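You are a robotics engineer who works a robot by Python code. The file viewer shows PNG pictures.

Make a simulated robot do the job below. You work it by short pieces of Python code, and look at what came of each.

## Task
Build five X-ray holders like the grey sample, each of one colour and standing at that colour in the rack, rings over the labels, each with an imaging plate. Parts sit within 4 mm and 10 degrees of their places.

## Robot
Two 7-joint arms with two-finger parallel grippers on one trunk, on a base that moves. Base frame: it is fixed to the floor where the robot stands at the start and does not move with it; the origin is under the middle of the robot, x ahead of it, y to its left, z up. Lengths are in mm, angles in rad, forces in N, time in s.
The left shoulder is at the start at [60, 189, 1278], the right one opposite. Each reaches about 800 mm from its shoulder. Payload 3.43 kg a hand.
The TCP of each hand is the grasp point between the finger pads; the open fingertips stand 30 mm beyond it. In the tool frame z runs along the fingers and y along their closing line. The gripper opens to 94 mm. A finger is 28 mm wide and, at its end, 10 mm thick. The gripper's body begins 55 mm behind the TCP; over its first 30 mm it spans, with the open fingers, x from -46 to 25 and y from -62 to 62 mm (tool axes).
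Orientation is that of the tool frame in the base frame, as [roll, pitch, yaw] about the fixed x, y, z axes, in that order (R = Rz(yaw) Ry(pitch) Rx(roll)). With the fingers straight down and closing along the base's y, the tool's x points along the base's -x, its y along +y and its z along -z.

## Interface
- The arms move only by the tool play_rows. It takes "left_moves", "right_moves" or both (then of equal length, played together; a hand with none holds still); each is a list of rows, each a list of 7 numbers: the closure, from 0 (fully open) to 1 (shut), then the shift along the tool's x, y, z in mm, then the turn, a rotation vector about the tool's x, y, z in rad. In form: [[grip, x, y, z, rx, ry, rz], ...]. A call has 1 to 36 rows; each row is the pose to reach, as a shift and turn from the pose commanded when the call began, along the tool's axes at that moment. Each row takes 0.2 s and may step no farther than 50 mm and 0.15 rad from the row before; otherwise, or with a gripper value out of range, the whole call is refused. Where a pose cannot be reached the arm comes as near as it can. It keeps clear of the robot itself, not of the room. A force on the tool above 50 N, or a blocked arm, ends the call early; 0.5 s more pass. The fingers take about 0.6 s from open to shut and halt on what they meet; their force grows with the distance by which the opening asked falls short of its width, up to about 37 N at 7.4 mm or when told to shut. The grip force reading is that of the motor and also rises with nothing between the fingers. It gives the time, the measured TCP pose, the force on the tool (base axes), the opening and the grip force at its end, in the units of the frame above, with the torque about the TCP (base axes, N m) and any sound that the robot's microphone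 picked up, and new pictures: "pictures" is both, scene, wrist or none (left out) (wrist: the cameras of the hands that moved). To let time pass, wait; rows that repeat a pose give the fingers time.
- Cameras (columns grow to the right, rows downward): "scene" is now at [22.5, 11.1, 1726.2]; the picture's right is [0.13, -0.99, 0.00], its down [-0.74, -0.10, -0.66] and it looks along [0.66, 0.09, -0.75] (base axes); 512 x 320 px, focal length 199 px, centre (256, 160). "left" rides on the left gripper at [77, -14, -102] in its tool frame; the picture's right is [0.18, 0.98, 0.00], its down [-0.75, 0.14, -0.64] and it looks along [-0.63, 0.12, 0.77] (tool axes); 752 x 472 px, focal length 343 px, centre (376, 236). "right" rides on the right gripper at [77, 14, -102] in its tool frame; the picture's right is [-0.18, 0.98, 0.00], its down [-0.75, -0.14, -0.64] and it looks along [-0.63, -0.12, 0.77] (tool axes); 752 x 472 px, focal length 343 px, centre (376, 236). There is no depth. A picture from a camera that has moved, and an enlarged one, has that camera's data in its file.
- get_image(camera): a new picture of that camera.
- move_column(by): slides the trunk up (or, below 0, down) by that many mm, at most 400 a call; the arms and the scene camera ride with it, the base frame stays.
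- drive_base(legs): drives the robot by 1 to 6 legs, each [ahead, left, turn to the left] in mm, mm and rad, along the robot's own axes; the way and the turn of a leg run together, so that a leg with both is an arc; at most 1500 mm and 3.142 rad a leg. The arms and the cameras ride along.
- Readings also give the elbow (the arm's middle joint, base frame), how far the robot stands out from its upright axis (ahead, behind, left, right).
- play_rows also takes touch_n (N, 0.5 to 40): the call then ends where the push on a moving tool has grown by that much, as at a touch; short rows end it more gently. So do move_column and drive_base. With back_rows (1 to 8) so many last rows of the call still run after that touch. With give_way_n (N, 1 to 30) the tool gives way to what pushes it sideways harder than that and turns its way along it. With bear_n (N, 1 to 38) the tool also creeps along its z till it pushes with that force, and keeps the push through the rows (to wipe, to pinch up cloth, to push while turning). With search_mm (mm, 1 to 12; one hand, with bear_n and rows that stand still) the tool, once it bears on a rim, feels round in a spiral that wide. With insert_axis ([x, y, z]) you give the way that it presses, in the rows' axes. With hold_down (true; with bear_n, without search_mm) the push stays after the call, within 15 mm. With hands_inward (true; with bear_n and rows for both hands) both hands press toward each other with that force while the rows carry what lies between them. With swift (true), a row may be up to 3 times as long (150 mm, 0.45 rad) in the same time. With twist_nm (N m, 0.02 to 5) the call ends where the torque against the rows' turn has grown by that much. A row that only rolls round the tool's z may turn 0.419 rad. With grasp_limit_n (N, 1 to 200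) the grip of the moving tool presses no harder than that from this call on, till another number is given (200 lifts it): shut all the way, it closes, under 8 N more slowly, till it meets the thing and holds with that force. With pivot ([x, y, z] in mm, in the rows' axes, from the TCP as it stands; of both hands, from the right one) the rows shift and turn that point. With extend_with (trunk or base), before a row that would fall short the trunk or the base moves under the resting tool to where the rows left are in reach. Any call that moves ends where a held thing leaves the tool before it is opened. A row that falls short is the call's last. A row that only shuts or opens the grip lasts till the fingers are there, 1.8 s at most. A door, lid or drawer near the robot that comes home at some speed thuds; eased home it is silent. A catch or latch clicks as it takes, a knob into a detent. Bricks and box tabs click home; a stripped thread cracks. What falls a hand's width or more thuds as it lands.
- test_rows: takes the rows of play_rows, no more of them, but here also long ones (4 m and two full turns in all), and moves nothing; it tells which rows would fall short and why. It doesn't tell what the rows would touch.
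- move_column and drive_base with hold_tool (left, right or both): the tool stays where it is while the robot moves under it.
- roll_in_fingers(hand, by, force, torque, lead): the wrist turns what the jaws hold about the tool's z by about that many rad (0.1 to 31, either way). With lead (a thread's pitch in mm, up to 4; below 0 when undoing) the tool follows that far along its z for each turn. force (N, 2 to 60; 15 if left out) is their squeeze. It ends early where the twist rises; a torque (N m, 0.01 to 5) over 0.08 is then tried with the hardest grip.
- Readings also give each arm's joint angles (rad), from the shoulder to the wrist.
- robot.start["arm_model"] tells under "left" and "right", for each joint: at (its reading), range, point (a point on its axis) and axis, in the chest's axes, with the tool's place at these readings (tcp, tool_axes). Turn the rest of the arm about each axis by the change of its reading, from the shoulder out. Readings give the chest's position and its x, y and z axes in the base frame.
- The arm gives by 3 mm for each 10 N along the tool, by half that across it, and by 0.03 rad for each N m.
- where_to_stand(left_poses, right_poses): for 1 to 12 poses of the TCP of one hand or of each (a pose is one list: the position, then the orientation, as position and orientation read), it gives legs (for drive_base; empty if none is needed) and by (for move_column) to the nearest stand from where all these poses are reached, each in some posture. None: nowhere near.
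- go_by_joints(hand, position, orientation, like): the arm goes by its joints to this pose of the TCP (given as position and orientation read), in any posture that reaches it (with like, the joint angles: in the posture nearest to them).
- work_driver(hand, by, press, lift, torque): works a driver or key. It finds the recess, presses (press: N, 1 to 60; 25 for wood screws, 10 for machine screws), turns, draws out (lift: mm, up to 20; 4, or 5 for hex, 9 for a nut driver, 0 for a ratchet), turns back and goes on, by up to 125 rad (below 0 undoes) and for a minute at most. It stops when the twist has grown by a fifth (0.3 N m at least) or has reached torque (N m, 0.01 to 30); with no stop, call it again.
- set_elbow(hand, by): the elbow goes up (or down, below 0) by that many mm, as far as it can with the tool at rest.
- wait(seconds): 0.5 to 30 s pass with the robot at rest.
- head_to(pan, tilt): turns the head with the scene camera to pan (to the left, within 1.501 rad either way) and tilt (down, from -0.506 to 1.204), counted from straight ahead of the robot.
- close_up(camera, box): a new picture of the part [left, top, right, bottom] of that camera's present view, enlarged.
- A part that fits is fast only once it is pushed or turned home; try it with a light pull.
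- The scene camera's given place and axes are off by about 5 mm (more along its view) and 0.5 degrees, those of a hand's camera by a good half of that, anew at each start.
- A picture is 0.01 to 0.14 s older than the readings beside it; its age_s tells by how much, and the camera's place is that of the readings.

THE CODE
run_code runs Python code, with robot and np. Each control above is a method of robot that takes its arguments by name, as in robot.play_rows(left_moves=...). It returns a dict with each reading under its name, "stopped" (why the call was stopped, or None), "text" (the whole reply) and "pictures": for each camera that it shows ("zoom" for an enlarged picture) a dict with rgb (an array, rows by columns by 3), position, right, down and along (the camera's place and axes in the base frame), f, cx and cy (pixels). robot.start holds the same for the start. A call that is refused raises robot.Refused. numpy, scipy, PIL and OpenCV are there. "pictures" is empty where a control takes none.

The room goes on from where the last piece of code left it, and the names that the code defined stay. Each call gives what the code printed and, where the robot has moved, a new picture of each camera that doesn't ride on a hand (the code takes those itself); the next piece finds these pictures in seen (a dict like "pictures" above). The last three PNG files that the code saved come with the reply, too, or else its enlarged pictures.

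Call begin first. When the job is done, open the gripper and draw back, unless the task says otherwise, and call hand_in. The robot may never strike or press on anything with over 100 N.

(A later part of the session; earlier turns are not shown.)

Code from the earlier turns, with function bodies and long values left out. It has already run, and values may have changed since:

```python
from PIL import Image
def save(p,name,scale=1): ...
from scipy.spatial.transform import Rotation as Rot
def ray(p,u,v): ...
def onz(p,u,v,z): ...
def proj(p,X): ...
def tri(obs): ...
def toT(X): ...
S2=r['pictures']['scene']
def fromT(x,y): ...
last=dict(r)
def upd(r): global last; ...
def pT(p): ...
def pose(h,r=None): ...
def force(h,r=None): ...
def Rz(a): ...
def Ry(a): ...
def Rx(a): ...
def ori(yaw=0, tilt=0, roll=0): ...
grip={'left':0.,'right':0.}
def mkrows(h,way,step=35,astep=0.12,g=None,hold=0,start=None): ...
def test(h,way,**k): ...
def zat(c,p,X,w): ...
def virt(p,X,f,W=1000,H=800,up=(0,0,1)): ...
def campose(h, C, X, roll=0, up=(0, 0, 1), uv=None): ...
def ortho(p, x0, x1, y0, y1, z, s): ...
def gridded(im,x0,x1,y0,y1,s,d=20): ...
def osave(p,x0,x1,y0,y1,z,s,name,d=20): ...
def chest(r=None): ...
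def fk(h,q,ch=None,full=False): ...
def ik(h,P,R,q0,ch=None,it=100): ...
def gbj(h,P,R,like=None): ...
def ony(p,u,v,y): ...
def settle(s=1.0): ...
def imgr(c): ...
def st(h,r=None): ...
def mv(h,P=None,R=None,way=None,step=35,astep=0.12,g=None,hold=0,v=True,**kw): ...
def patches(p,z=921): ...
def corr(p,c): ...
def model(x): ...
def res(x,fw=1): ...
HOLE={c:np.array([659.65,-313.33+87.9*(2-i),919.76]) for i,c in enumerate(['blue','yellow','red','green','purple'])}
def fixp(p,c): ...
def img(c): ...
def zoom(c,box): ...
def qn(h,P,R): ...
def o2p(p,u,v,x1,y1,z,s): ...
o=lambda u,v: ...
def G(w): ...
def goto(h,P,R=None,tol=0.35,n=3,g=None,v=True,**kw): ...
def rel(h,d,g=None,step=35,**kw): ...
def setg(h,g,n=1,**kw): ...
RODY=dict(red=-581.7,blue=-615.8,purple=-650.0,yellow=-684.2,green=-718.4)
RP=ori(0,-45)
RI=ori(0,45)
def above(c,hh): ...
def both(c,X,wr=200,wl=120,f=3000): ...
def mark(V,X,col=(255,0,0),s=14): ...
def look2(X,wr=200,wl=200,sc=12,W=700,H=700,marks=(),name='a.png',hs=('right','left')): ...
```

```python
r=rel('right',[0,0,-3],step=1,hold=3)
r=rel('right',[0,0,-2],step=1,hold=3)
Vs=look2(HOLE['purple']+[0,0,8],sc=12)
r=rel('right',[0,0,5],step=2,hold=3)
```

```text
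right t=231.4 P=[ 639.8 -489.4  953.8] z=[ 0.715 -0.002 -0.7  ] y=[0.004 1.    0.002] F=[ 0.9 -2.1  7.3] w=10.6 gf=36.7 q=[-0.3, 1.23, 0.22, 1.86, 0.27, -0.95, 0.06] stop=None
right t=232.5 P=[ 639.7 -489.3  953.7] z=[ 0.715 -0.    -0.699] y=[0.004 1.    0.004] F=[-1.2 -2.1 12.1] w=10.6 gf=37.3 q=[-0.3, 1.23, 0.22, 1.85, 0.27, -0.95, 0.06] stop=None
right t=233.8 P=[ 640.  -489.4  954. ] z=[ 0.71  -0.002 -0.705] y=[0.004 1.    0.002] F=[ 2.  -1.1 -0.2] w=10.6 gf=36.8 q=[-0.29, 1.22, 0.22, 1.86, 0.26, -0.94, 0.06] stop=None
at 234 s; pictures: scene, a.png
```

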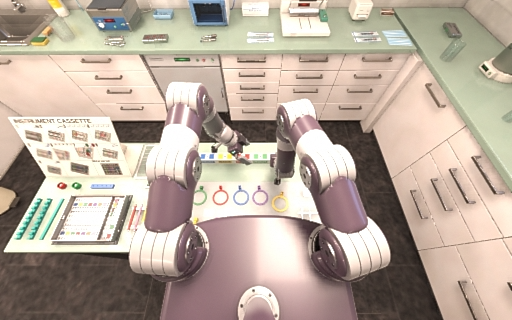

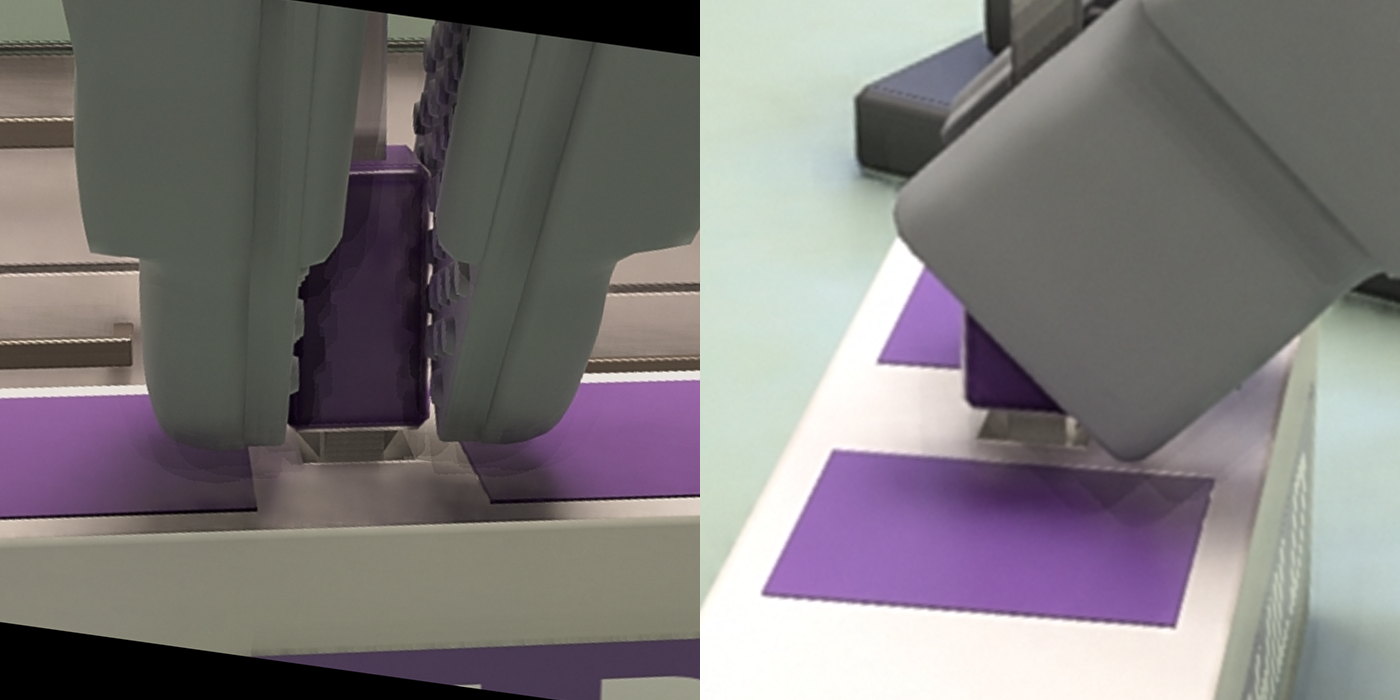

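```python
cmd={h:pose(h) for h in('left','right')}
def mv(h,P=None,R=None,way=None,step=35,astep=0.12,g=None,hold=0,v=True,**kw):
    way=way or [(P,R)]
    rows=mkrows(h,way,step,astep,g,hold,start=cmd[h])
    if len(rows)>36: raise Exception('too many rows %d'%len(rows))
    if g is not None: grip[h]=g
    r=upd(robot.play_rows(**{h+'_moves':rows},**kw))
    extra=[l for l in r['text'].split('\n') if not l.startswith(('time','left_','right_','trunk t','robot x','stands','chest','head pan')) and 'joints allow' not in l]
    P0,R0=cmd[h]; e=rows[-1]
    cmd[h]=(P0+R0@np.array(e[1:4]),R0@Rot.from_rotvec(e[4:7]).as_matrix())
    r['short']=any('out of reach' in l for l in extra)
    if r['stopped'] or r['short'] or 'bear_n' in kw or 'give_way_n' in kw:
        Pm,Rm=pose(h)
        if r['stopped'] and 'as was asked' in r['stopped'] and 'give_way_n' not in kw:
            d=cmd[h][0]-P0; L=np.linalg.norm(d); d=d/max(L,1e-6)
            cmd[h]=(P0+d*((Pm-P0)@d),cmd[h][1])
        else: cmd[h]=(Pm,Rm)
    if v or r['stopped'] or r['short']: print(st(h).split(' stop=')[0])
    if extra: print('  |',' / '.join(extra)[:300])
    return r
def filt(h,K=0.35):
    P,R=cmd[h]; Pm,Rm=pose(h)
    if np.linalg.norm(P-Pm)>5: K=1; print('filt: big gap',Pm-P)
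    cmd[h]=(P+K*(Pm-P),R@Rot.from_rotvec(K*Rot.from_matrix(R.T@Rm).as_rotvec()).as_matrix())
def go(h,P=None,R=None,way=None,s=1.0,v=True,**kw):
    r=mv(h,P,R,way=way,v=False,**kw)
    if r['stopped'] or r['short']: raise Exception('move failed')
    settle(s); filt(h)
    if v: print(st(h).split(' stop=')[0])
    return r
def rel(h,d,g=None,step=35,**kw):
    P,R=cmd[h]; return mv(h,P+np.array(d,float),R,g=g,step=step,**kw)
_gbj=gbj
def gbj(h,P,R,like=None):
    r=_gbj(h,P,R,like); cmd[h]=(np.array(P,float),R); return r
setg('right',G(30),n=2)
rel('right',[-30,0,10],step=15)
go('right',[560,-489,1010],RI)
Vs=look2(HOLE['purple']+[0,0,45],wr=500,wl=450,sc=5)
```

```text
right t=234.6 P=[ 639.3 -488.9  954.2] z=[ 0.708 -0.001 -0.706] y=[0.003 1.    0.001] F=[-0.3  0.3  0.3] w=29.7 gf=0.1 q=[-0.3, 1.22, 0.22, 1.86, 0.26, -0.94, 0.06] stop=None
right t=235.6 P=[ 609.2 -491.1  963.8] z=[ 0.708 -0.001 -0.706] y=[0.003 1.    0.001] F=[ 0.7 -0.4 -1. ] w=29.7 gf=0.1 q=[-0.32, 1.17, 0.27, 1.96, 0.27, -1.03, 0.1]
right t=237.5 P=[ 560.3 -490.  1009.3] z=[ 0.708  0.004 -0.706] y=[-0.003  1.     0.003] F=[-0.1 -0.7  0. ] w=29.7 gf=0.0 q=[-0.39, 1.0, 0.35, 2.18, 0.3, -1.15, 0.16]
at 237 s; pictures: scene, a.png
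```

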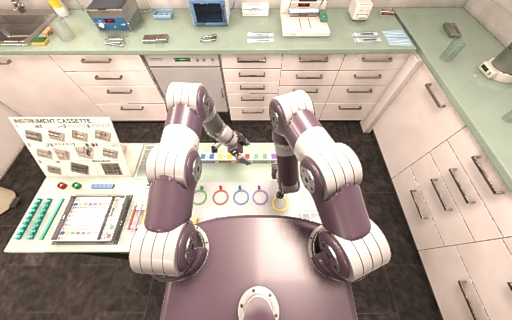

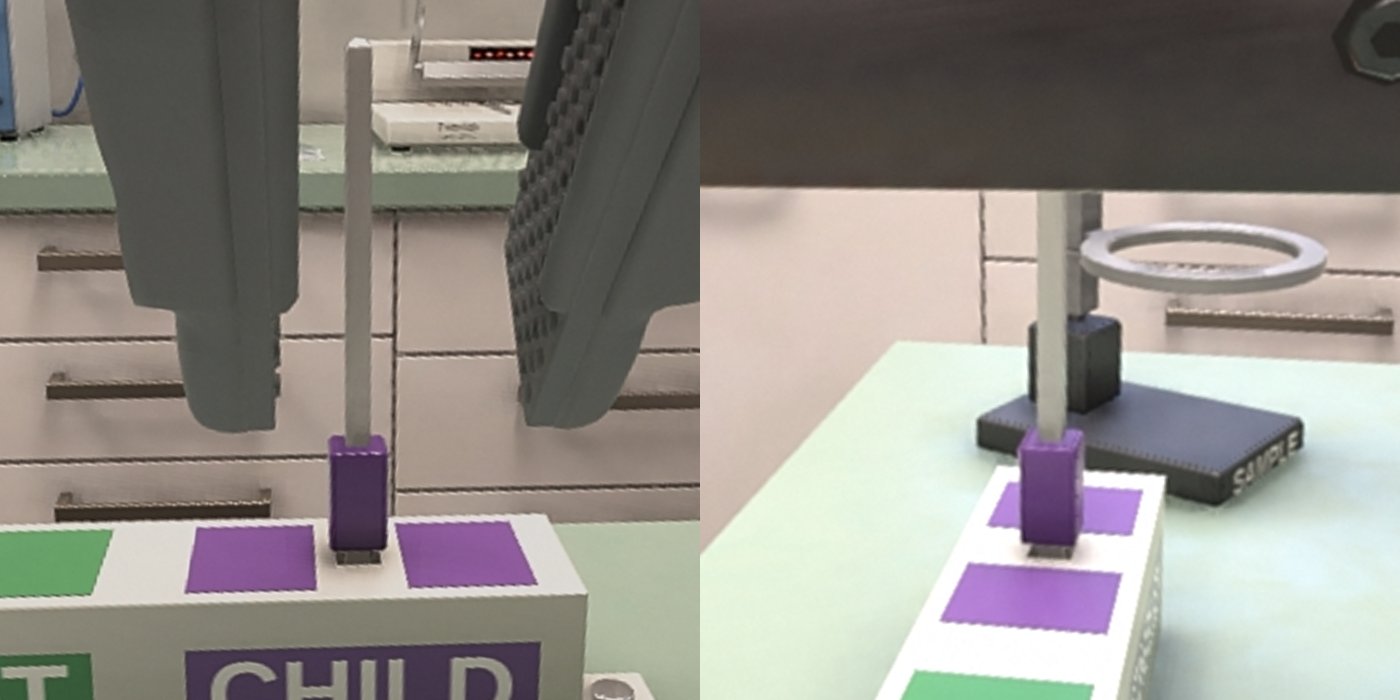

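```python
def pick_rod(c):
    y=RODY[c]-0.3
    mv('right',way=[([500,-578,1030],ori(0,45)),([460,-578,1030],ori(0,0)),([400,-600,1000],ori(0,-45))],g=G(22),v=False)
    go('right',[345,y,960],RP,v=False)
    go('right',[341.5,y,935],RP,s=0.6)
    r=mv('right',[341.5,y,912],RP,step=4,touch_n=3,v=False)
    z=pose('right')[0][2]
    if not(913<z<918.5): raise Exception('unexpected touch height')
    rel('right',[0,0,1.3],v=False)
    setg('right',1.0,n=2)
    if not 9<last['right_gripper_width']<12: raise Exception('bad grip')
    rel('right',[0,0,40],step=10,v=False)
def carry_rod(c,hh=5):
    mv('right',way=[([400,-600,1010],ori(0,-45)),([460,-578,1030],ori(0,0)),([490,-578,1030],ori(0,45))],v=False)
    T=HOLE[c]+[-19.8,0,69+hh]
    go('right',way=[([520,-500,1025],RI),([560,T[1],1020],RI)],v=False)
    go('right',T+[0,0,8],RI,v=False)
    go('right',T,RI,step=4)
go('left',[640,-243,1000],ori(-85,30))
pick_rod('green'); carry_rod('green')
Vs=look2(HOLE['green'],sc=16)
```

```text
left t=239.6 P=[ 639.3 -242.4 1001.7] z=[ 0.044 -0.498 -0.866] y=[0.996 0.087 0.001] F=[-0.1 -0.3 -0.4] w=94.1 gf=0.0 q=[0.13, 1.19, -0.03, 1.63, 1.0, 0.64, -2.52]
right t=247.8 P=[ 341.2 -720.3  934.1] z=[-0.708 -0.003 -0.706] y=[-0.002  1.    -0.003] F=[0.5 0.1 0.5] w=21.7 gf=0.1 q=[0.47, 1.33, 0.13, 1.81, -0.54, 0.67, 0.1]
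right t=249.8 P=[ 343.2 -717.4  915.3] z=[-0.708 -0.002 -0.706] y=[-0.002  1.    -0.002] F=[ 0.   0.8 -0.1] w=21.7 gf=0.2 q=[0.46, 1.39, 0.13, 1.76, -0.53, 0.67, 0.1]
  | stopped in row 6 (right hand): the force on the tool changed by as much as was asked; the commanded pose now lies on the row's line, as far along as the tool got
right t=250.9 P=[ 343.2 -717.8  915.5] z=[-0.71   0.    -0.705] y=[-0.  1.  0.] F=[-1.1 -0.9  0.5] w=10.8 gf=36.7 q=[0.46, 1.39, 0.13, 1.76, -0.53, 0.67, 0.1] stop=None
right t=263.5 P=[ 639.9 -400.6  992.8] z=[ 0.707 -0.002 -0.707] y=[-0.     1.    -0.003] F=[-0.9 -0.6 -0.1] w=10.8 gf=36.9 q=[-0.54, 1.03, 0.35, 1.73, 0.56, -0.76, -0.02]
at 264 s; pictures: scene, a.png
```

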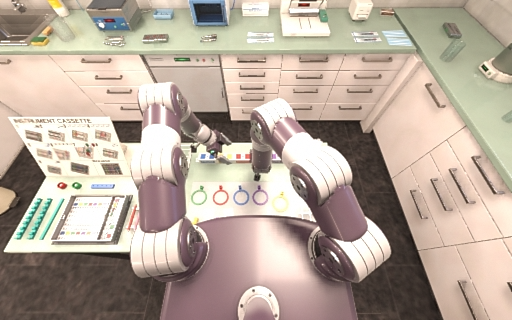

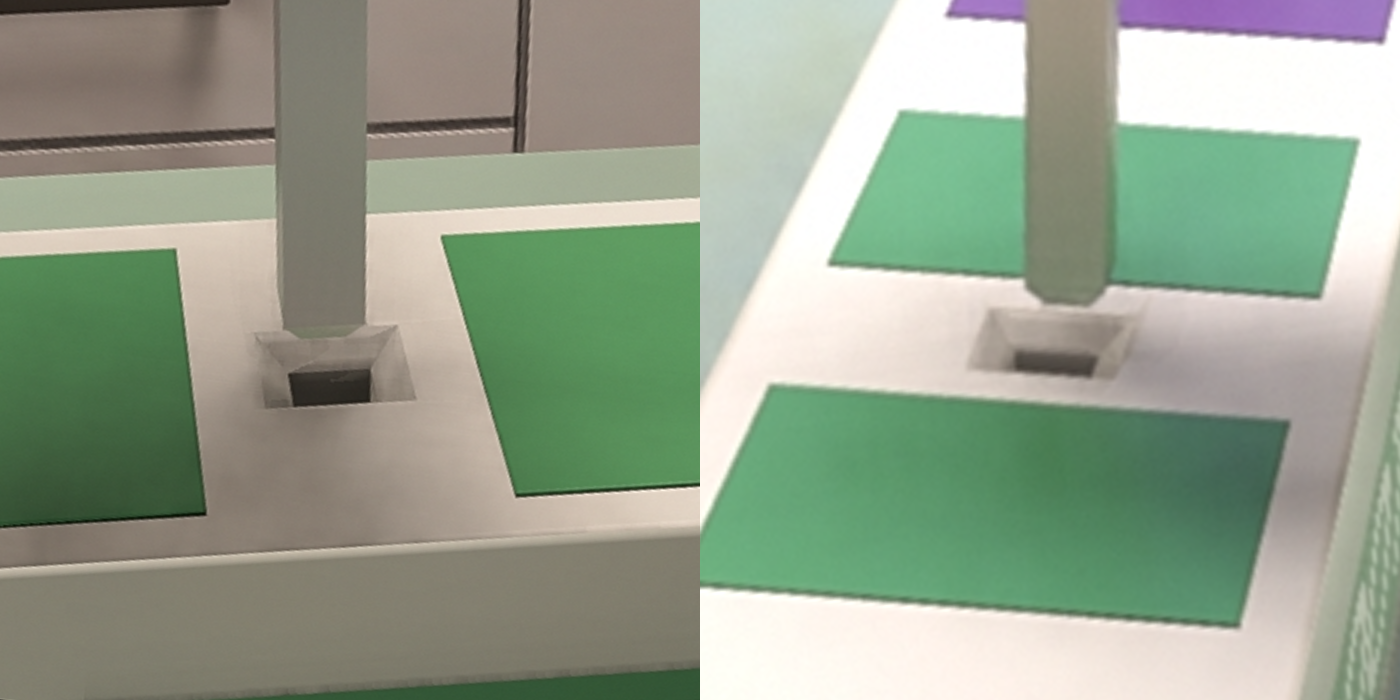

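```python
def insert_rod(c,dx,dy):
    rel('right',[dx,dy,0],v=False); settle(0.6)
    for i in range(6):
        P,R=cmd['right']
        r=mv('right',[P[0],P[1],947],R,step=2,touch_n=12,v=False)
        z=pose('right')[0][2]
        if z<959: break
        settle(0.6); F=force('right'); print('F',F)
        rel('right',np.r_[np.clip(F[:2]*0.15,-.5,.5),0],v=False)
    else: raise Exception('stuck')
    rel('right',[0,0,-3],step=1,hold=3)
    Vs=look2(HOLE[c]+[0,0,8],sc=12)
    rel('right',[0,0,3.5],step=2,hold=2)
def leave_rod():
    setg('right',G(30),n=2)
    rel('right',[-30,0,10],step=15,v=False)
    go('right',[560,cmd['right'][0][1],1010],RI)
insert_rod('green',0.8,-0.6)
```

```text
right t=269.7 P=[ 641.4 -401.2  954. ] z=[ 0.705 -0.002 -0.709] y=[ 0.001  1.    -0.003] F=[-0.2 -2.2  2.6] w=10.8 gf=36.8 q=[-0.54, 1.15, 0.36, 1.62, 0.56, -0.78, -0.01]
  | stopped in row 24 (right hand): the force on the tool changed by as much as was asked; the commanded pose now lies on the row's line, as far along as the tool got
right t=271.0 P=[ 641.3 -401.2  953.9] z=[ 0.709 -0.003 -0.705] y=[ 0.002  1.    -0.003] F=[-2.5 -1.8  8.2] w=10.8 gf=36.7 q=[-0.54, 1.15, 0.36, 1.62, 0.55, -0.78, -0.01]
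right t=271.9 P=[ 641.3 -401.2  954. ] z=[ 0.707 -0.001 -0.707] y=[ 0.     1.    -0.002] F=[ 0.9 -2.5  0.5] w=10.8 gf=37.2 q=[-0.54, 1.15, 0.36, 1.62, 0.55, -0.78, -0.01]
at 272 s; pictures: scene, a.png
```

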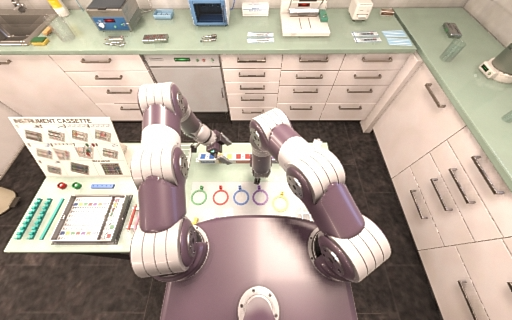

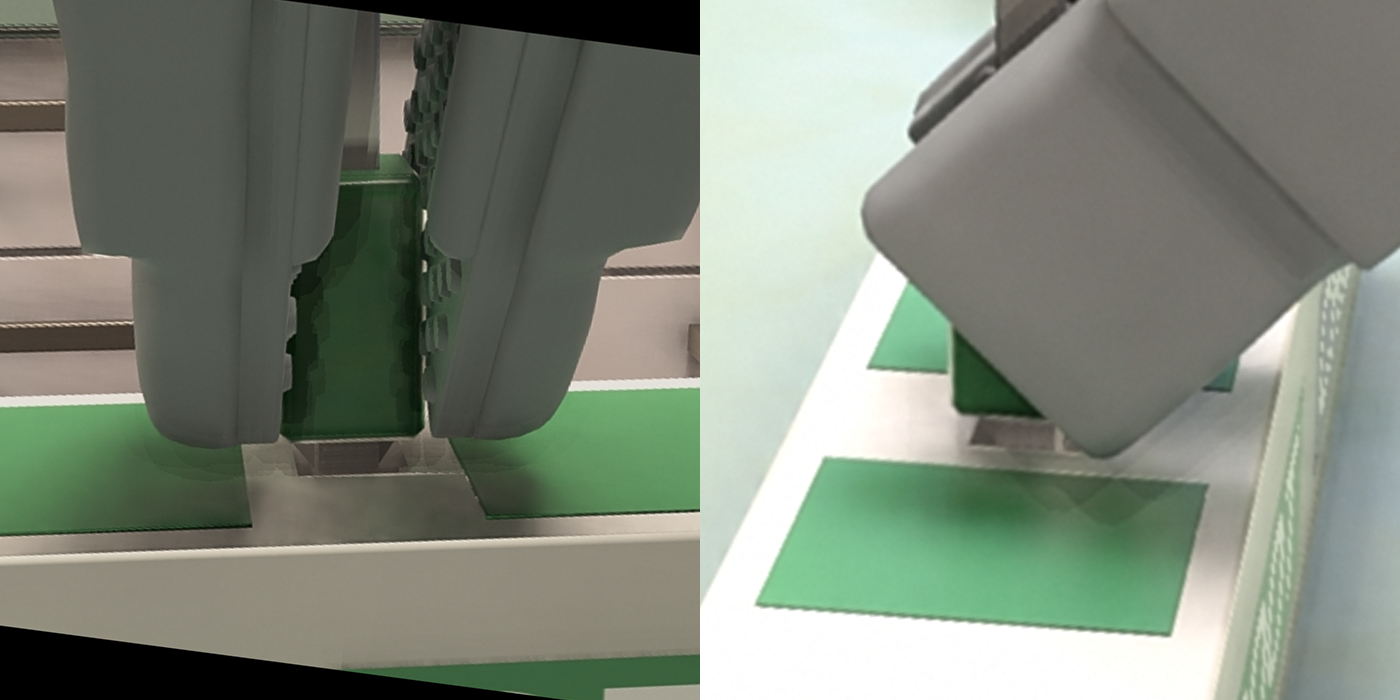

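```python
leave_rod()
go('left',[640,-155,1000],ori(-85,30))
pick_rod('red'); carry_rod('red')
Vs=look2(HOLE['red'],sc=16)
```

```text
right t=272.7 P=[ 641.9 -401.2  955.2] z=[ 0.706  0.003 -0.708] y=[0.    1.    0.004] F=[ 0.2 -0.2 -0.9] w=29.8 gf=0.1 q=[-0.54, 1.15, 0.36, 1.62, 0.54, -0.78, 0.0] stop=None
right t=275.7 P=[ 560.5 -400.9 1010.8] z=[ 0.706  0.003 -0.708] y=[0.    1.    0.004] F=[-0.8 -0.9  0.1] w=29.8 gf=0.1 q=[-0.69, 0.89, 0.48, 1.94, 0.6, -0.92, 0.14]
left t=277.8 P=[ 639.8 -155.6  999.3] z=[ 0.044 -0.499 -0.865] y=[0.996 0.087 0.001] F=[-1.4  0.7 -0.3] w=94.1 gf=0.1 q=[0.32, 1.24, -0.04, 1.52, 0.8, 0.74, -2.5]
right t=285.7 P=[ 342.2 -586.7  934.9] z=[-0.709 -0.007 -0.705] y=[-0.008  1.    -0.002] F=[ 0.1 -0.3 -1. ] w=21.7 gf=0.1 q=[0.03, 1.3, 0.28, 1.8, -0.04, 0.56, 0.01]
right t=287.6 P=[ 340.2 -582.3  915.5] z=[-0.713 -0.003 -0.701] y=[-0.003  1.    -0.   ] F=[ 0.8 -0.7  2.8] w=21.5 gf=0.0 q=[0.02, 1.35, 0.28, 1.74, -0.02, 0.56, 0.01]
  | stopped in row 6 (right hand): the force on the tool changed by as much as was asked; the commanded pose now lies on the row's line, as far along as the tool got
right t=288.6 P=[ 342.7 -581.1  916. ] z=[-0.705  0.004 -0.709] y=[ 0.006  1.    -0.   ] F=[-1.2  0.1  0.9] w=10.9 gf=36.8 q=[0.02, 1.35, 0.28, 1.75, -0.01, 0.55, 0.0] stop=None
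right t=300.9 P=[ 640.6 -313.1  993.6] z=[ 0.708  0.003 -0.707] y=[0.001 1.    0.005] F=[-0.   0.2 -1.7] w=10.9 gf=36.7 q=[-0.73, 1.16, 0.29, 1.51, 0.89, -0.65, -0.2]
at 301 s; pictures: scene, a.png
```

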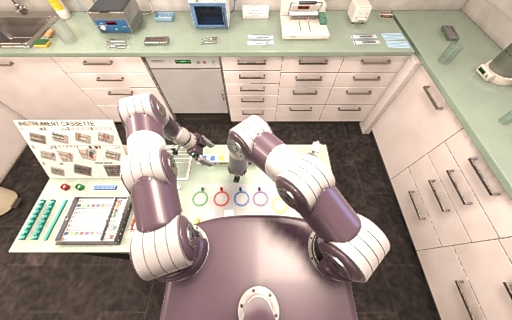

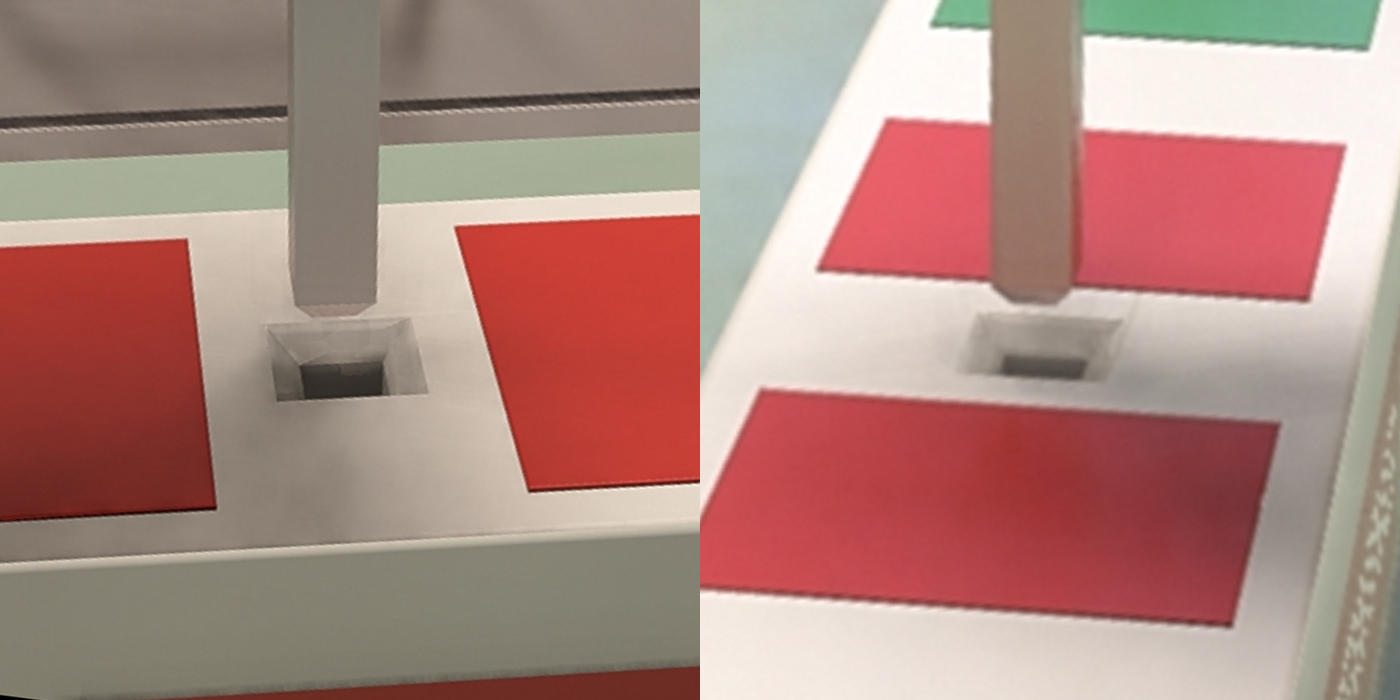

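```python
insert_rod('red',-0.5,-0.6)
```

```text
right t=307.3 P=[ 639.9 -313.4  954.9] z=[ 0.71  -0.007 -0.705] y=[ 0.007  1.    -0.003] F=[ 4.4 -0.6  0.7] w=10.9 gf=37.0 q=[-0.73, 1.28, 0.29, 1.4, 0.89, -0.67, -0.19]
  | stopped in row 24 (right hand): the force on the tool changed by as much as was asked; the commanded pose now lies on the row's line, as far along as the tool got
right t=308.7 P=[ 639.5 -313.2  954.6] z=[ 0.716 -0.011 -0.698] y=[ 0.01   1.    -0.005] F=[ 1.9 -4.6 11.4] w=10.9 gf=36.5 q=[-0.74, 1.29, 0.28, 1.39, 0.9, -0.68, -0.2]
right t=309.6 P=[ 639.7 -313.4  954.8] z=[ 0.715 -0.006 -0.699] y=[ 0.006  1.    -0.003] F=[ 2.5 -1.1  4. ] w=10.9 gf=37.1 q=[-0.74, 1.28, 0.29, 1.4, 0.89, -0.68, -0.19]
at 310 s; pictures: scene, a.png
```

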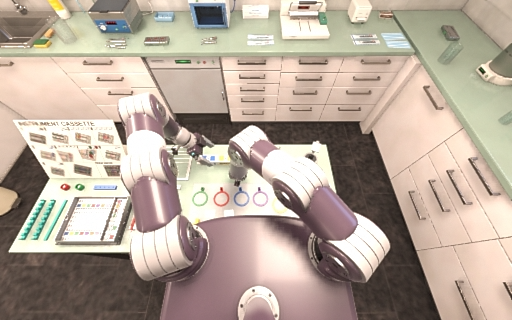

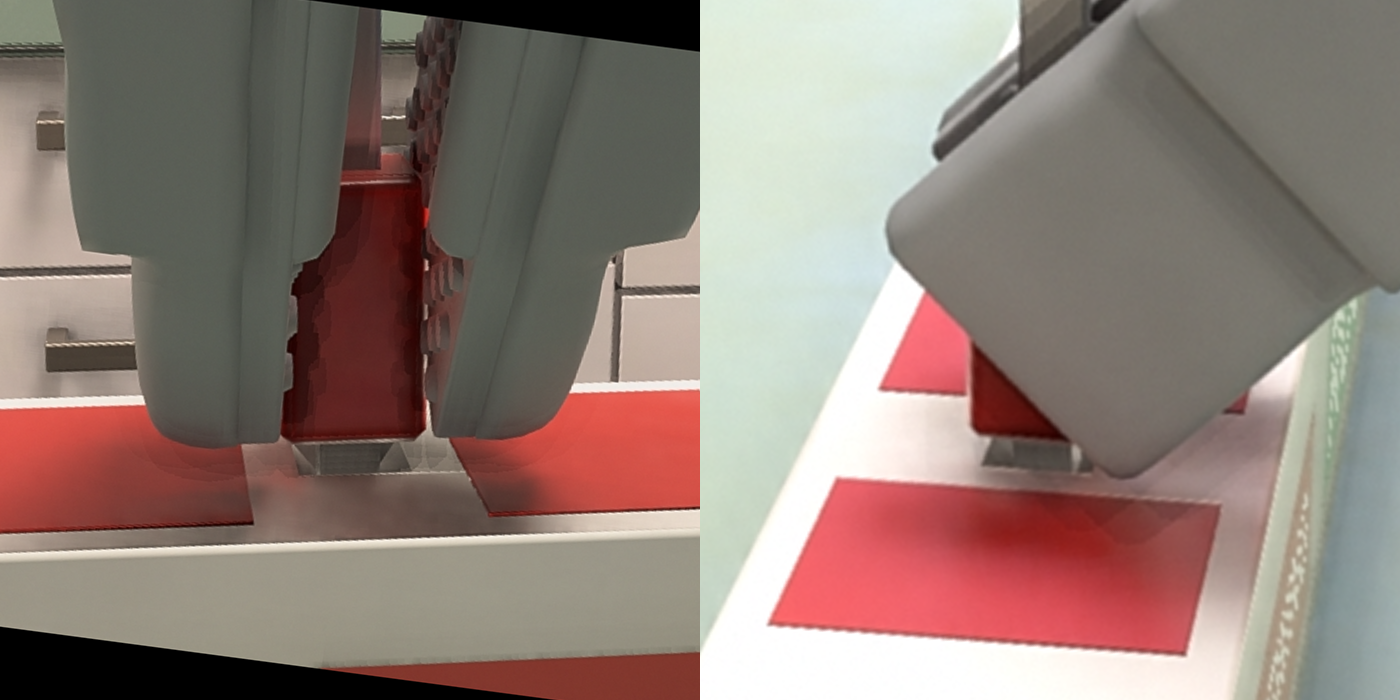

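```python
leave_rod()
b=toT(onz(S2,474/2,255/2,885)); print('poster bottom right',b)
S2t=pT(S2); print('top right',ony(S2t,474/2,120/2,b[1]))
for c in('yellow','blue'):
    T=HOLE[c]+[-19.8,0,69]
    print(c,test('right',[([560,T[1],1020],RI),(T+[0,0,13],RI),(T-[0,0,40],RI)]))
print(test('left',[([640,-67,1000],ori(-85,30))]),test('left',[([630,0,1000],ori(-80,30))]))
```

```text
right t=310.8 P=[ 639.7 -313.4  954.8] z=[ 0.714 -0.008 -0.7  ] y=[ 0.006  1.    -0.005] F=[-0.5  0.4 -0.3] w=29.8 gf=0.1 q=[-0.74, 1.29, 0.28, 1.4, 0.89, -0.68, -0.2] stop=None
right t=313.7 P=[ 560.5 -312.8 1008. ] z=[ 0.707 -0.004 -0.707] y=[ 0.003  1.    -0.003] F=[-0.2 -0.1 -0.1] w=29.8 gf=0.0 q=[-0.9, 1.01, 0.41, 1.7, 0.93, -0.77, -0.03]
poster bottom right [556.075 217.349 885.   ]
top right [ 699.457  217.349 1147.404]
yellow every row is in reach
blue every row is in reach
every row is in reach left hand would fall short: row 1 (row 1: joint 6 at its end (1 is at the shoulder); short by 4.0 mm and 0.0 rad; another posture of the arm reaches the last pose; with extend_with the robot looks for a place from which the rows are in reach)
at 314 s; pictures: scene
```

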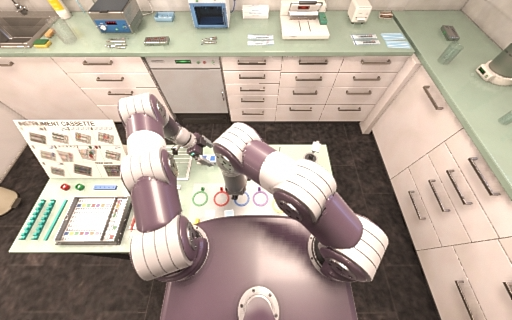

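```python
go('left',[640,-67,1000],ori(-85,30))
pick_rod('yellow'); carry_rod('yellow')
Vs=look2(HOLE['yellow'],sc=16)
```

```text
left t=316.2 P=[ 638.   -67.2 1001.4] z=[ 0.043 -0.499 -0.866] y=[ 0.996  0.086 -0.001] F=[ 0.5 -0.2  0.5] w=94.1 gf=0.0 q=[0.5, 1.36, -0.08, 1.32, 0.64, 0.88, -2.48]
right t=324.9 P=[ 342.5 -685.2  933.5] z=[-0.708  0.003 -0.707] y=[0.002 1.    0.002] F=[0.5 0.4 0.2] w=21.8 gf=0.0 q=[0.37, 1.29, 0.35, 1.65, -0.43, 0.64, 0.09]
right t=326.8 P=[ 340.3 -684.3  914.6] z=[-0.71   0.003 -0.705] y=[0.003 1.    0.002] F=[-0.6 -0.9  3. ] w=21.8 gf=0.4 q=[0.37, 1.35, 0.35, 1.59, -0.43, 0.64, 0.09]
  | stopped in row 6 (right hand): the force on the tool changed by as much as was asked; the commanded pose now lies on the row's line, as far along as the tool got
right t=328.2 P=[ 340.8 -684.6  916.2] z=[-0.709  0.002 -0.705] y=[0.001 1.    0.001] F=[-0.9  0.3 -0.4] w=10.7 gf=36.8 q=[0.37, 1.35, 0.35, 1.59, -0.43, 0.64, 0.09] stop=None
right t=342.1 P=[ 638.6 -225.5  993.5] z=[ 0.71   0.001 -0.705] y=[-0.001  1.     0.001] F=[ 0.6 -0.  -0.5] w=10.7 gf=37.0 q=[-0.88, 1.19, 0.28, 1.24, 1.36, -0.6, -0.61]
at 342 s; pictures: scene, a.png
```

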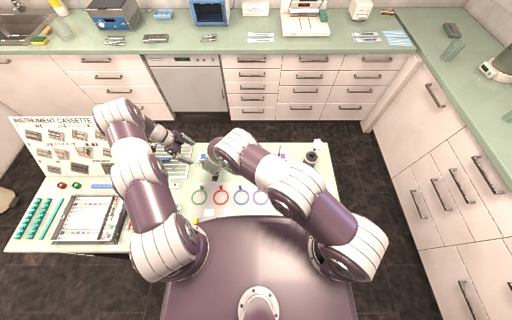

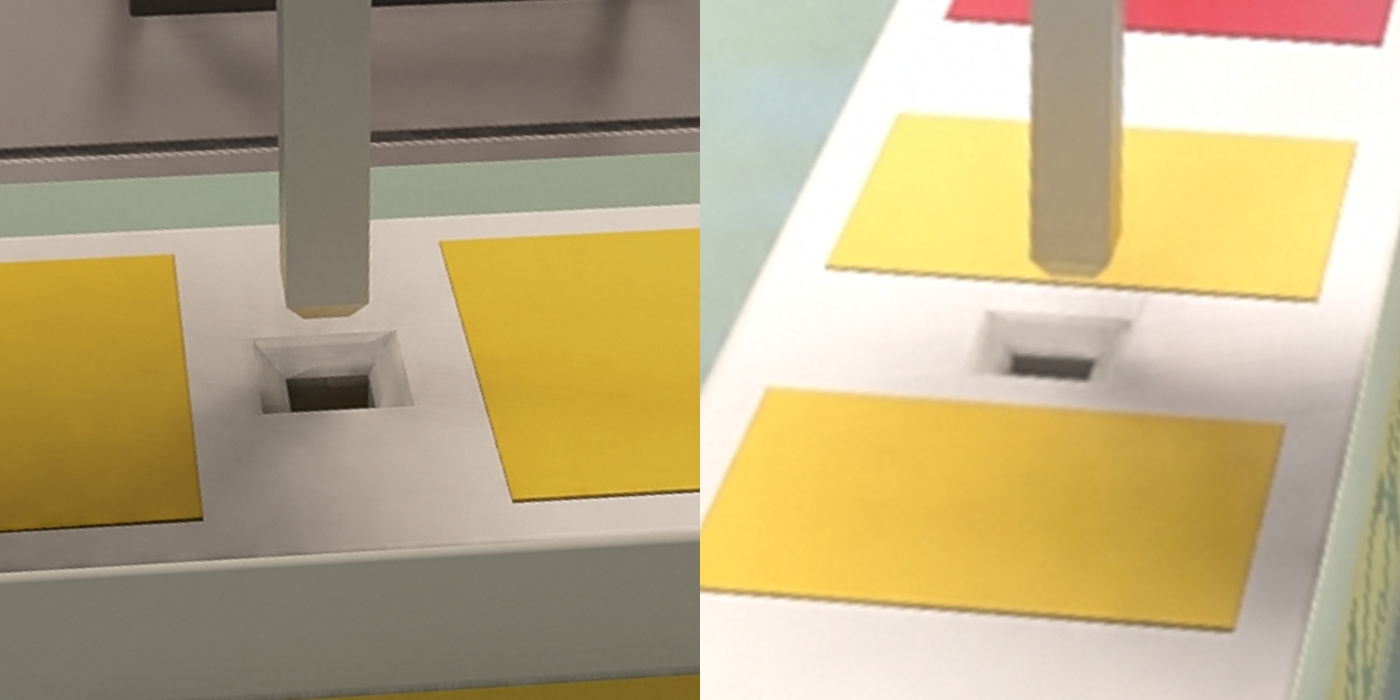

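```python
insert_rod('yellow',1.2,-0.2)
```

```text
right t=349.0 P=[ 640.3 -227.   953.1] z=[ 0.713  0.006 -0.701] y=[-0.003  1.     0.005] F=[1.5 2.9 0.4] w=10.7 gf=36.6 q=[-0.87, 1.32, 0.28, 1.13, 1.32, -0.6, -0.57]
  | stopped in row 24 (right hand): the force on the tool changed by as much as was asked; the commanded pose now lies on the row's line, as far along as the tool got
right t=350.3 P=[ 640.3 -226.6  953.1] z=[ 0.712  0.001 -0.702] y=[-0.001  1.    -0.   ] F=[0.4 0.  7.2] w=10.7 gf=37.1 q=[-0.87, 1.33, 0.26, 1.13, 1.34, -0.6, -0.6]
right t=351.2 P=[ 640.5 -226.8  953.2] z=[ 0.71  -0.    -0.704] y=[-0.001  1.    -0.001] F=[2.4 1.  1. ] w=10.7 gf=36.9 q=[-0.87, 1.32, 0.27, 1.13, 1.34, -0.6, -0.59]
at 351 s; pictures: scene, a.png
```

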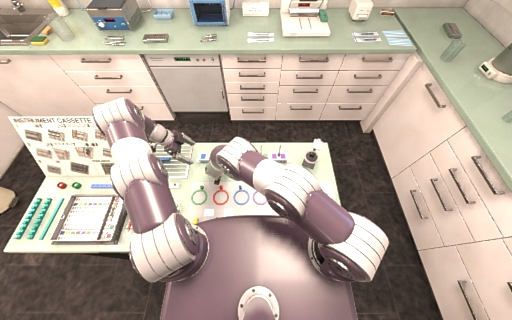

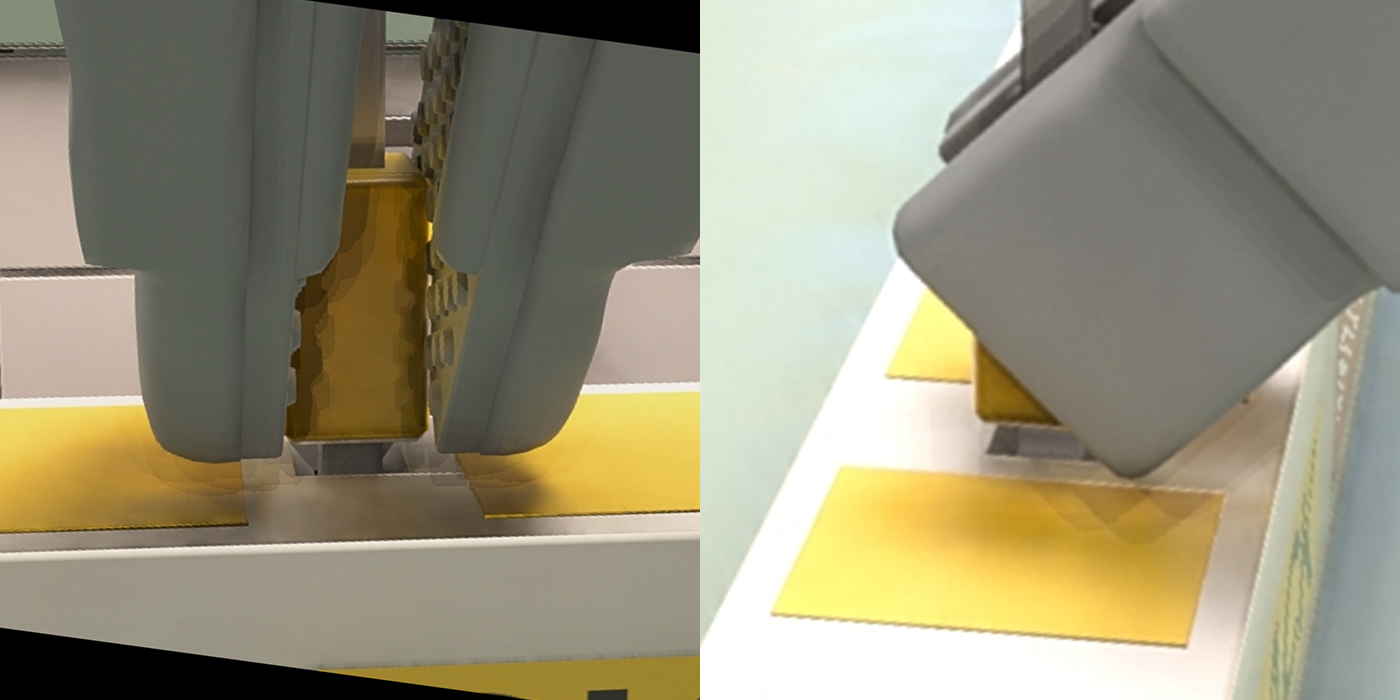

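```python
leave_rod()
print(test('left',[([625,5,990],ori(-80,24))]))
go('left',[625,5,990],ori(-80,24))
pick_rod('blue'); carry_rod('blue')
Vs=look2(HOLE['blue'],sc=16)
```

```text
right t=352.0 P=[ 639.  -225.5  953.3] z=[ 0.709  0.002 -0.705] y=[-0.004  1.    -0.001] F=[0.2 0.  0.4] w=29.9 gf=0.0 q=[-0.88, 1.32, 0.26, 1.13, 1.35, -0.6, -0.6] stop=None
right t=355.6 P=[ 558.9 -224.7 1012. ] z=[ 0.709  0.003 -0.705] y=[-0.004  1.    -0.   ] F=[ 0.4 -1.2  0.2] w=29.9 gf=0.1 q=[-1.03, 1.01, 0.4, 1.43, 1.34, -0.68, -0.41]
every row is in reach
left t=357.6 P=[623.6   5.1 991. ] z=[ 0.073 -0.402 -0.913] y=[0.985 0.174 0.002] F=[-0.2 -0.5 -0.2] w=94.1 gf=0.0 q=[0.6, 1.4, -0.21, 1.35, 0.52, 0.85, -2.4]
right t=366.8 P=[ 339.  -618.   933.4] z=[-0.709  0.001 -0.705] y=[ 0.004  1.    -0.003] F=[ 0.  -0.2  0. ] w=21.9 gf=0.1 q=[0.15, 1.12, 0.53, 1.67, -0.18, 0.6, 0.05]
right t=368.7 P=[ 340.4 -615.4  915.6] z=[-0.71   0.003 -0.705] y=[ 0.005  1.    -0.001] F=[-0.2  0.8  3.4] w=21.9 gf=0.2 q=[0.14, 1.19, 0.52, 1.61, -0.16, 0.61, 0.04]
  | stopped in row 6 (right hand): the force on the tool changed by as much as was asked; the commanded pose now lies on the row's line, as far along as the tool got
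right t=370.1 P=[ 341.3 -614.8  916.6] z=[-0.709  0.005 -0.705] y=[0.003 1.    0.005] F=[ 0.5 -0.1  0.6] w=10.9 gf=36.9 q=[0.14, 1.18, 0.53, 1.62, -0.16, 0.6, 0.03] stop=None
right t=384.1 P=[ 638.7 -137.8  993.2] z=[ 0.707  0.    -0.707] y=[-0.  1.  0.] F=[-0.5 -0.1 -1.5] w=10.9 gf=37.1 q=[-0.98, 1.48, 0.04, 0.88, 1.87, -0.66, -1.13]
at 384 s; pictures: scene, a.png
```

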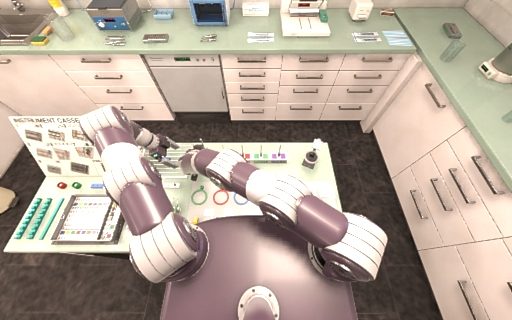

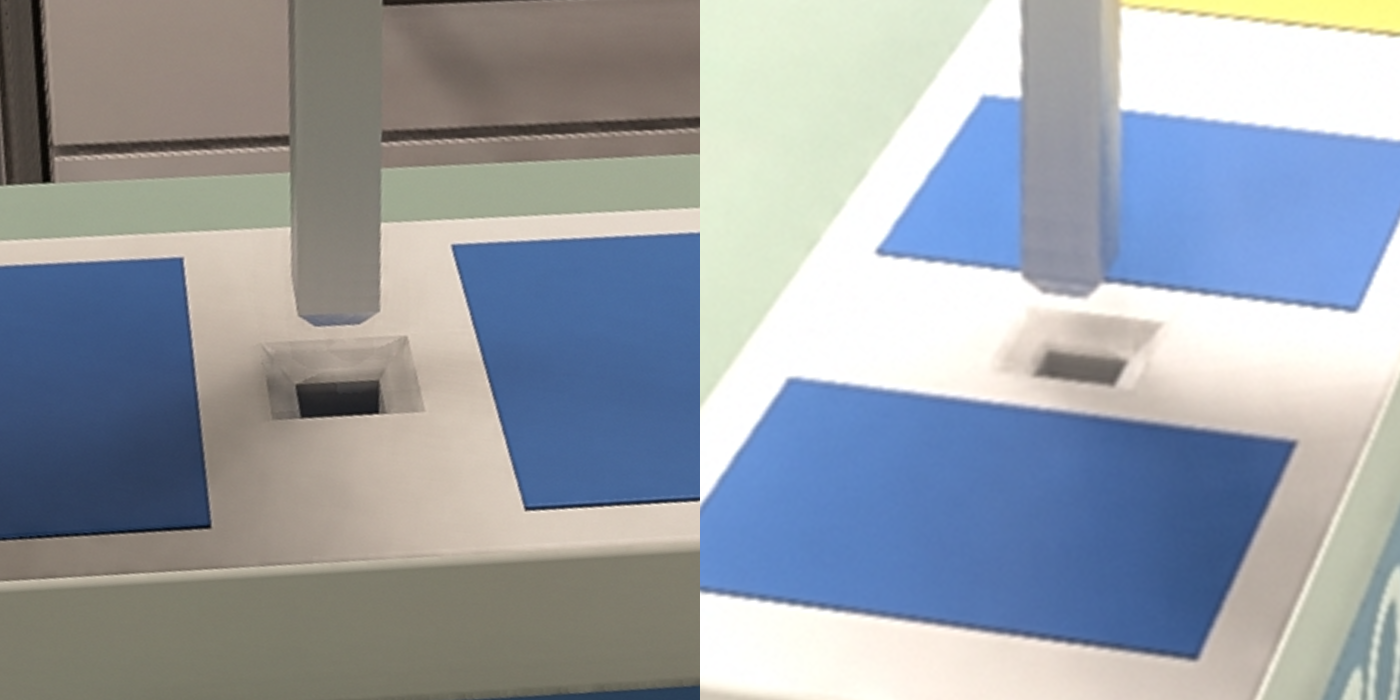

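```python
insert_rod('blue',-0.7,-0.2)
```

```text
right t=390.2 P=[ 638.3 -135.9  952.8] z=[ 0.709 -0.006 -0.705] y=[ 0.002  1.    -0.007] F=[-0.6 -1.   2. ] w=10.9 gf=36.7 q=[-0.98, 1.66, -0.02, 0.72, 1.92, -0.69, -1.19]
  | stopped in row 24 (right hand): the force on the tool changed by as much as was asked; the commanded pose now lies on the row's line, as far along as the tool got
right t=391.5 P=[ 638.4 -136.   952.7] z=[ 0.71  -0.004 -0.704] y=[ 0.004  1.    -0.003] F=[-3.  -3.2  7.9] w=10.9 gf=36.9 q=[-0.98, 1.67, -0.02, 0.72, 1.92, -0.68, -1.19]
right t=392.4 P=[ 638.7 -136.1  952.9] z=[ 0.706 -0.005 -0.708] y=[ 0.005  1.    -0.003] F=[-1.7 -1.7  0.1] w=10.9 gf=36.6 q=[-0.98, 1.66, -0.01, 0.73, 1.92, -0.68, -1.18]
at 392 s; pictures: scene, a.png
```

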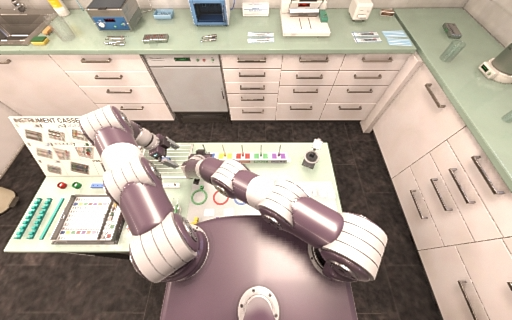

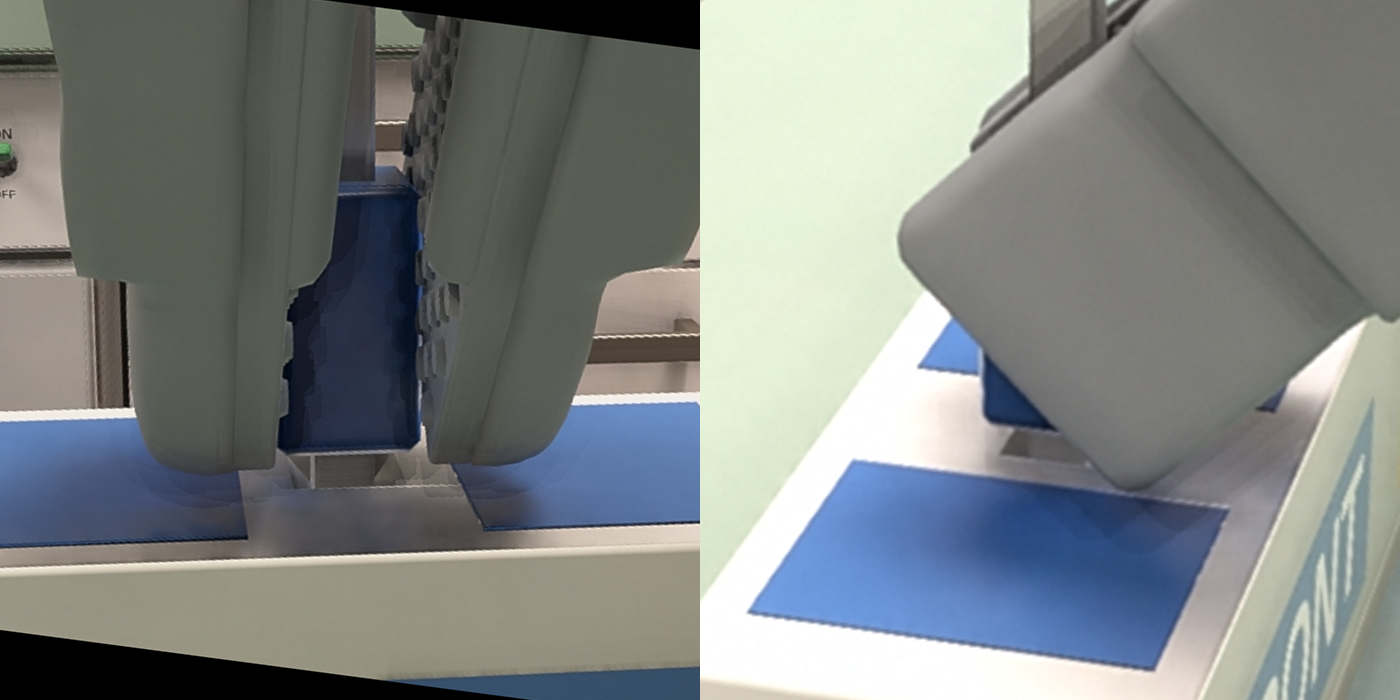

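```python
leave_rod()
mv('right',way=[([530,-400,1030],RI),([500,-578,1040],RI),([480,-578,1060],ori(0,0))])
mv('left',way=[([540,-20,1070],ori(-60,10)),([500,-150,1050],ori(0,0))])
def topview(h,X,r=50,s=7,z=None,w=None):
    A=img(h); d=np.linalg.norm(A['position']-X); zz=zat(h,A,X,w or min(700,2*r*343/d*1.75))
    z=X[2] if z is None else z
    box=(X[0]-r,X[0]+r,X[1]-r,X[1]+r)
    return zz,gridded(ortho(zz,*box,z,s),*box,s,10)
RING0=dict(green=[502,-124],red=[502,-216],blue=[502,-307],purple=[504,-395],yellow=[475,-497])
RV={}
ims=[]
for c in('green','red','blue'):
    x,y=RING0[c]
    go('left',[x+10,y+10,1000],ori(0,-25))
    RV[c],im=topview('left',np.array([x-25,y,905.]),r=50,s=5); ims.append(im)
Image.fromarray(np.hstack(ims)).save('a.png')
```

```text
right t=394.0 P=[ 639.1 -137.6  954.8] z=[ 0.704 -0.002 -0.71 ] y=[ 0.001  1.    -0.003] F=[ 0.3 -0.8  0.4] w=30.2 gf=0.0 q=[-0.98, 1.65, -0.01, 0.74, 1.91, -0.68, -1.18] stop=None
right t=397.5 P=[ 559.6 -135.9 1011.3] z=[ 0.704 -0.004 -0.71 ] y=[ 0.003  1.    -0.003] F=[ 0.5 -0.2 -0.5] w=30.2 gf=0.1 q=[-1.12, 1.25, 0.19, 1.13, 1.77, -0.71, -0.85]
right t=402.8 P=[ 480.4 -577.9 1061.2] z=[ 0.002 -0.002 -1.   ] y=[-0.003  1.    -0.002] F=[ 0.7 -0.1 -0.1] w=30.2 gf=0.0 q=[0.01, 0.44, 0.59, 2.03, 0.0, 0.07, -0.01]
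left t=406.0 P=[ 498.8 -151.6 1050.2] z=[ 0.009 -0.002 -1.   ] y=[-0.003  1.    -0.002] F=[-0.3  0.5  0.2] w=94.1 gf=0.1 q=[0.16, 0.93, -0.18, 2.38, 0.83, 0.01, -1.0]
left t=409.0 P=[ 512.4 -114.2  999.3] z=[-0.414 -0.007 -0.91 ] y=[-0.005  1.    -0.005] F=[ 0.4 -0.  -0.1] w=94.1 gf=0.1 q=[0.21, 1.29, -0.28, 1.89, -0.14, 0.66, -0.09]
left t=411.8 P=[ 511.4 -208.2  999.7] z=[-0.416 -0.    -0.909] y=[ 0.007  1.    -0.003] F=[ 0.  -0.1  0.1] w=94.1 gf=0.0 q=[-0.02, 1.26, -0.24, 1.91, 0.01, 0.64, -0.0]
left t=413.9 P=[ 508.9 -300.1 1001.6] z=[-0.416 -0.    -0.909] y=[ 0.001  1.    -0.001] F=[ 0.5 -0.5 -0.5] w=94.1 gf=0.0 q=[-0.25, 1.26, -0.23, 1.86, 0.17, 0.67, 0.09]
at 414 s; pictures: scene, a.png
```

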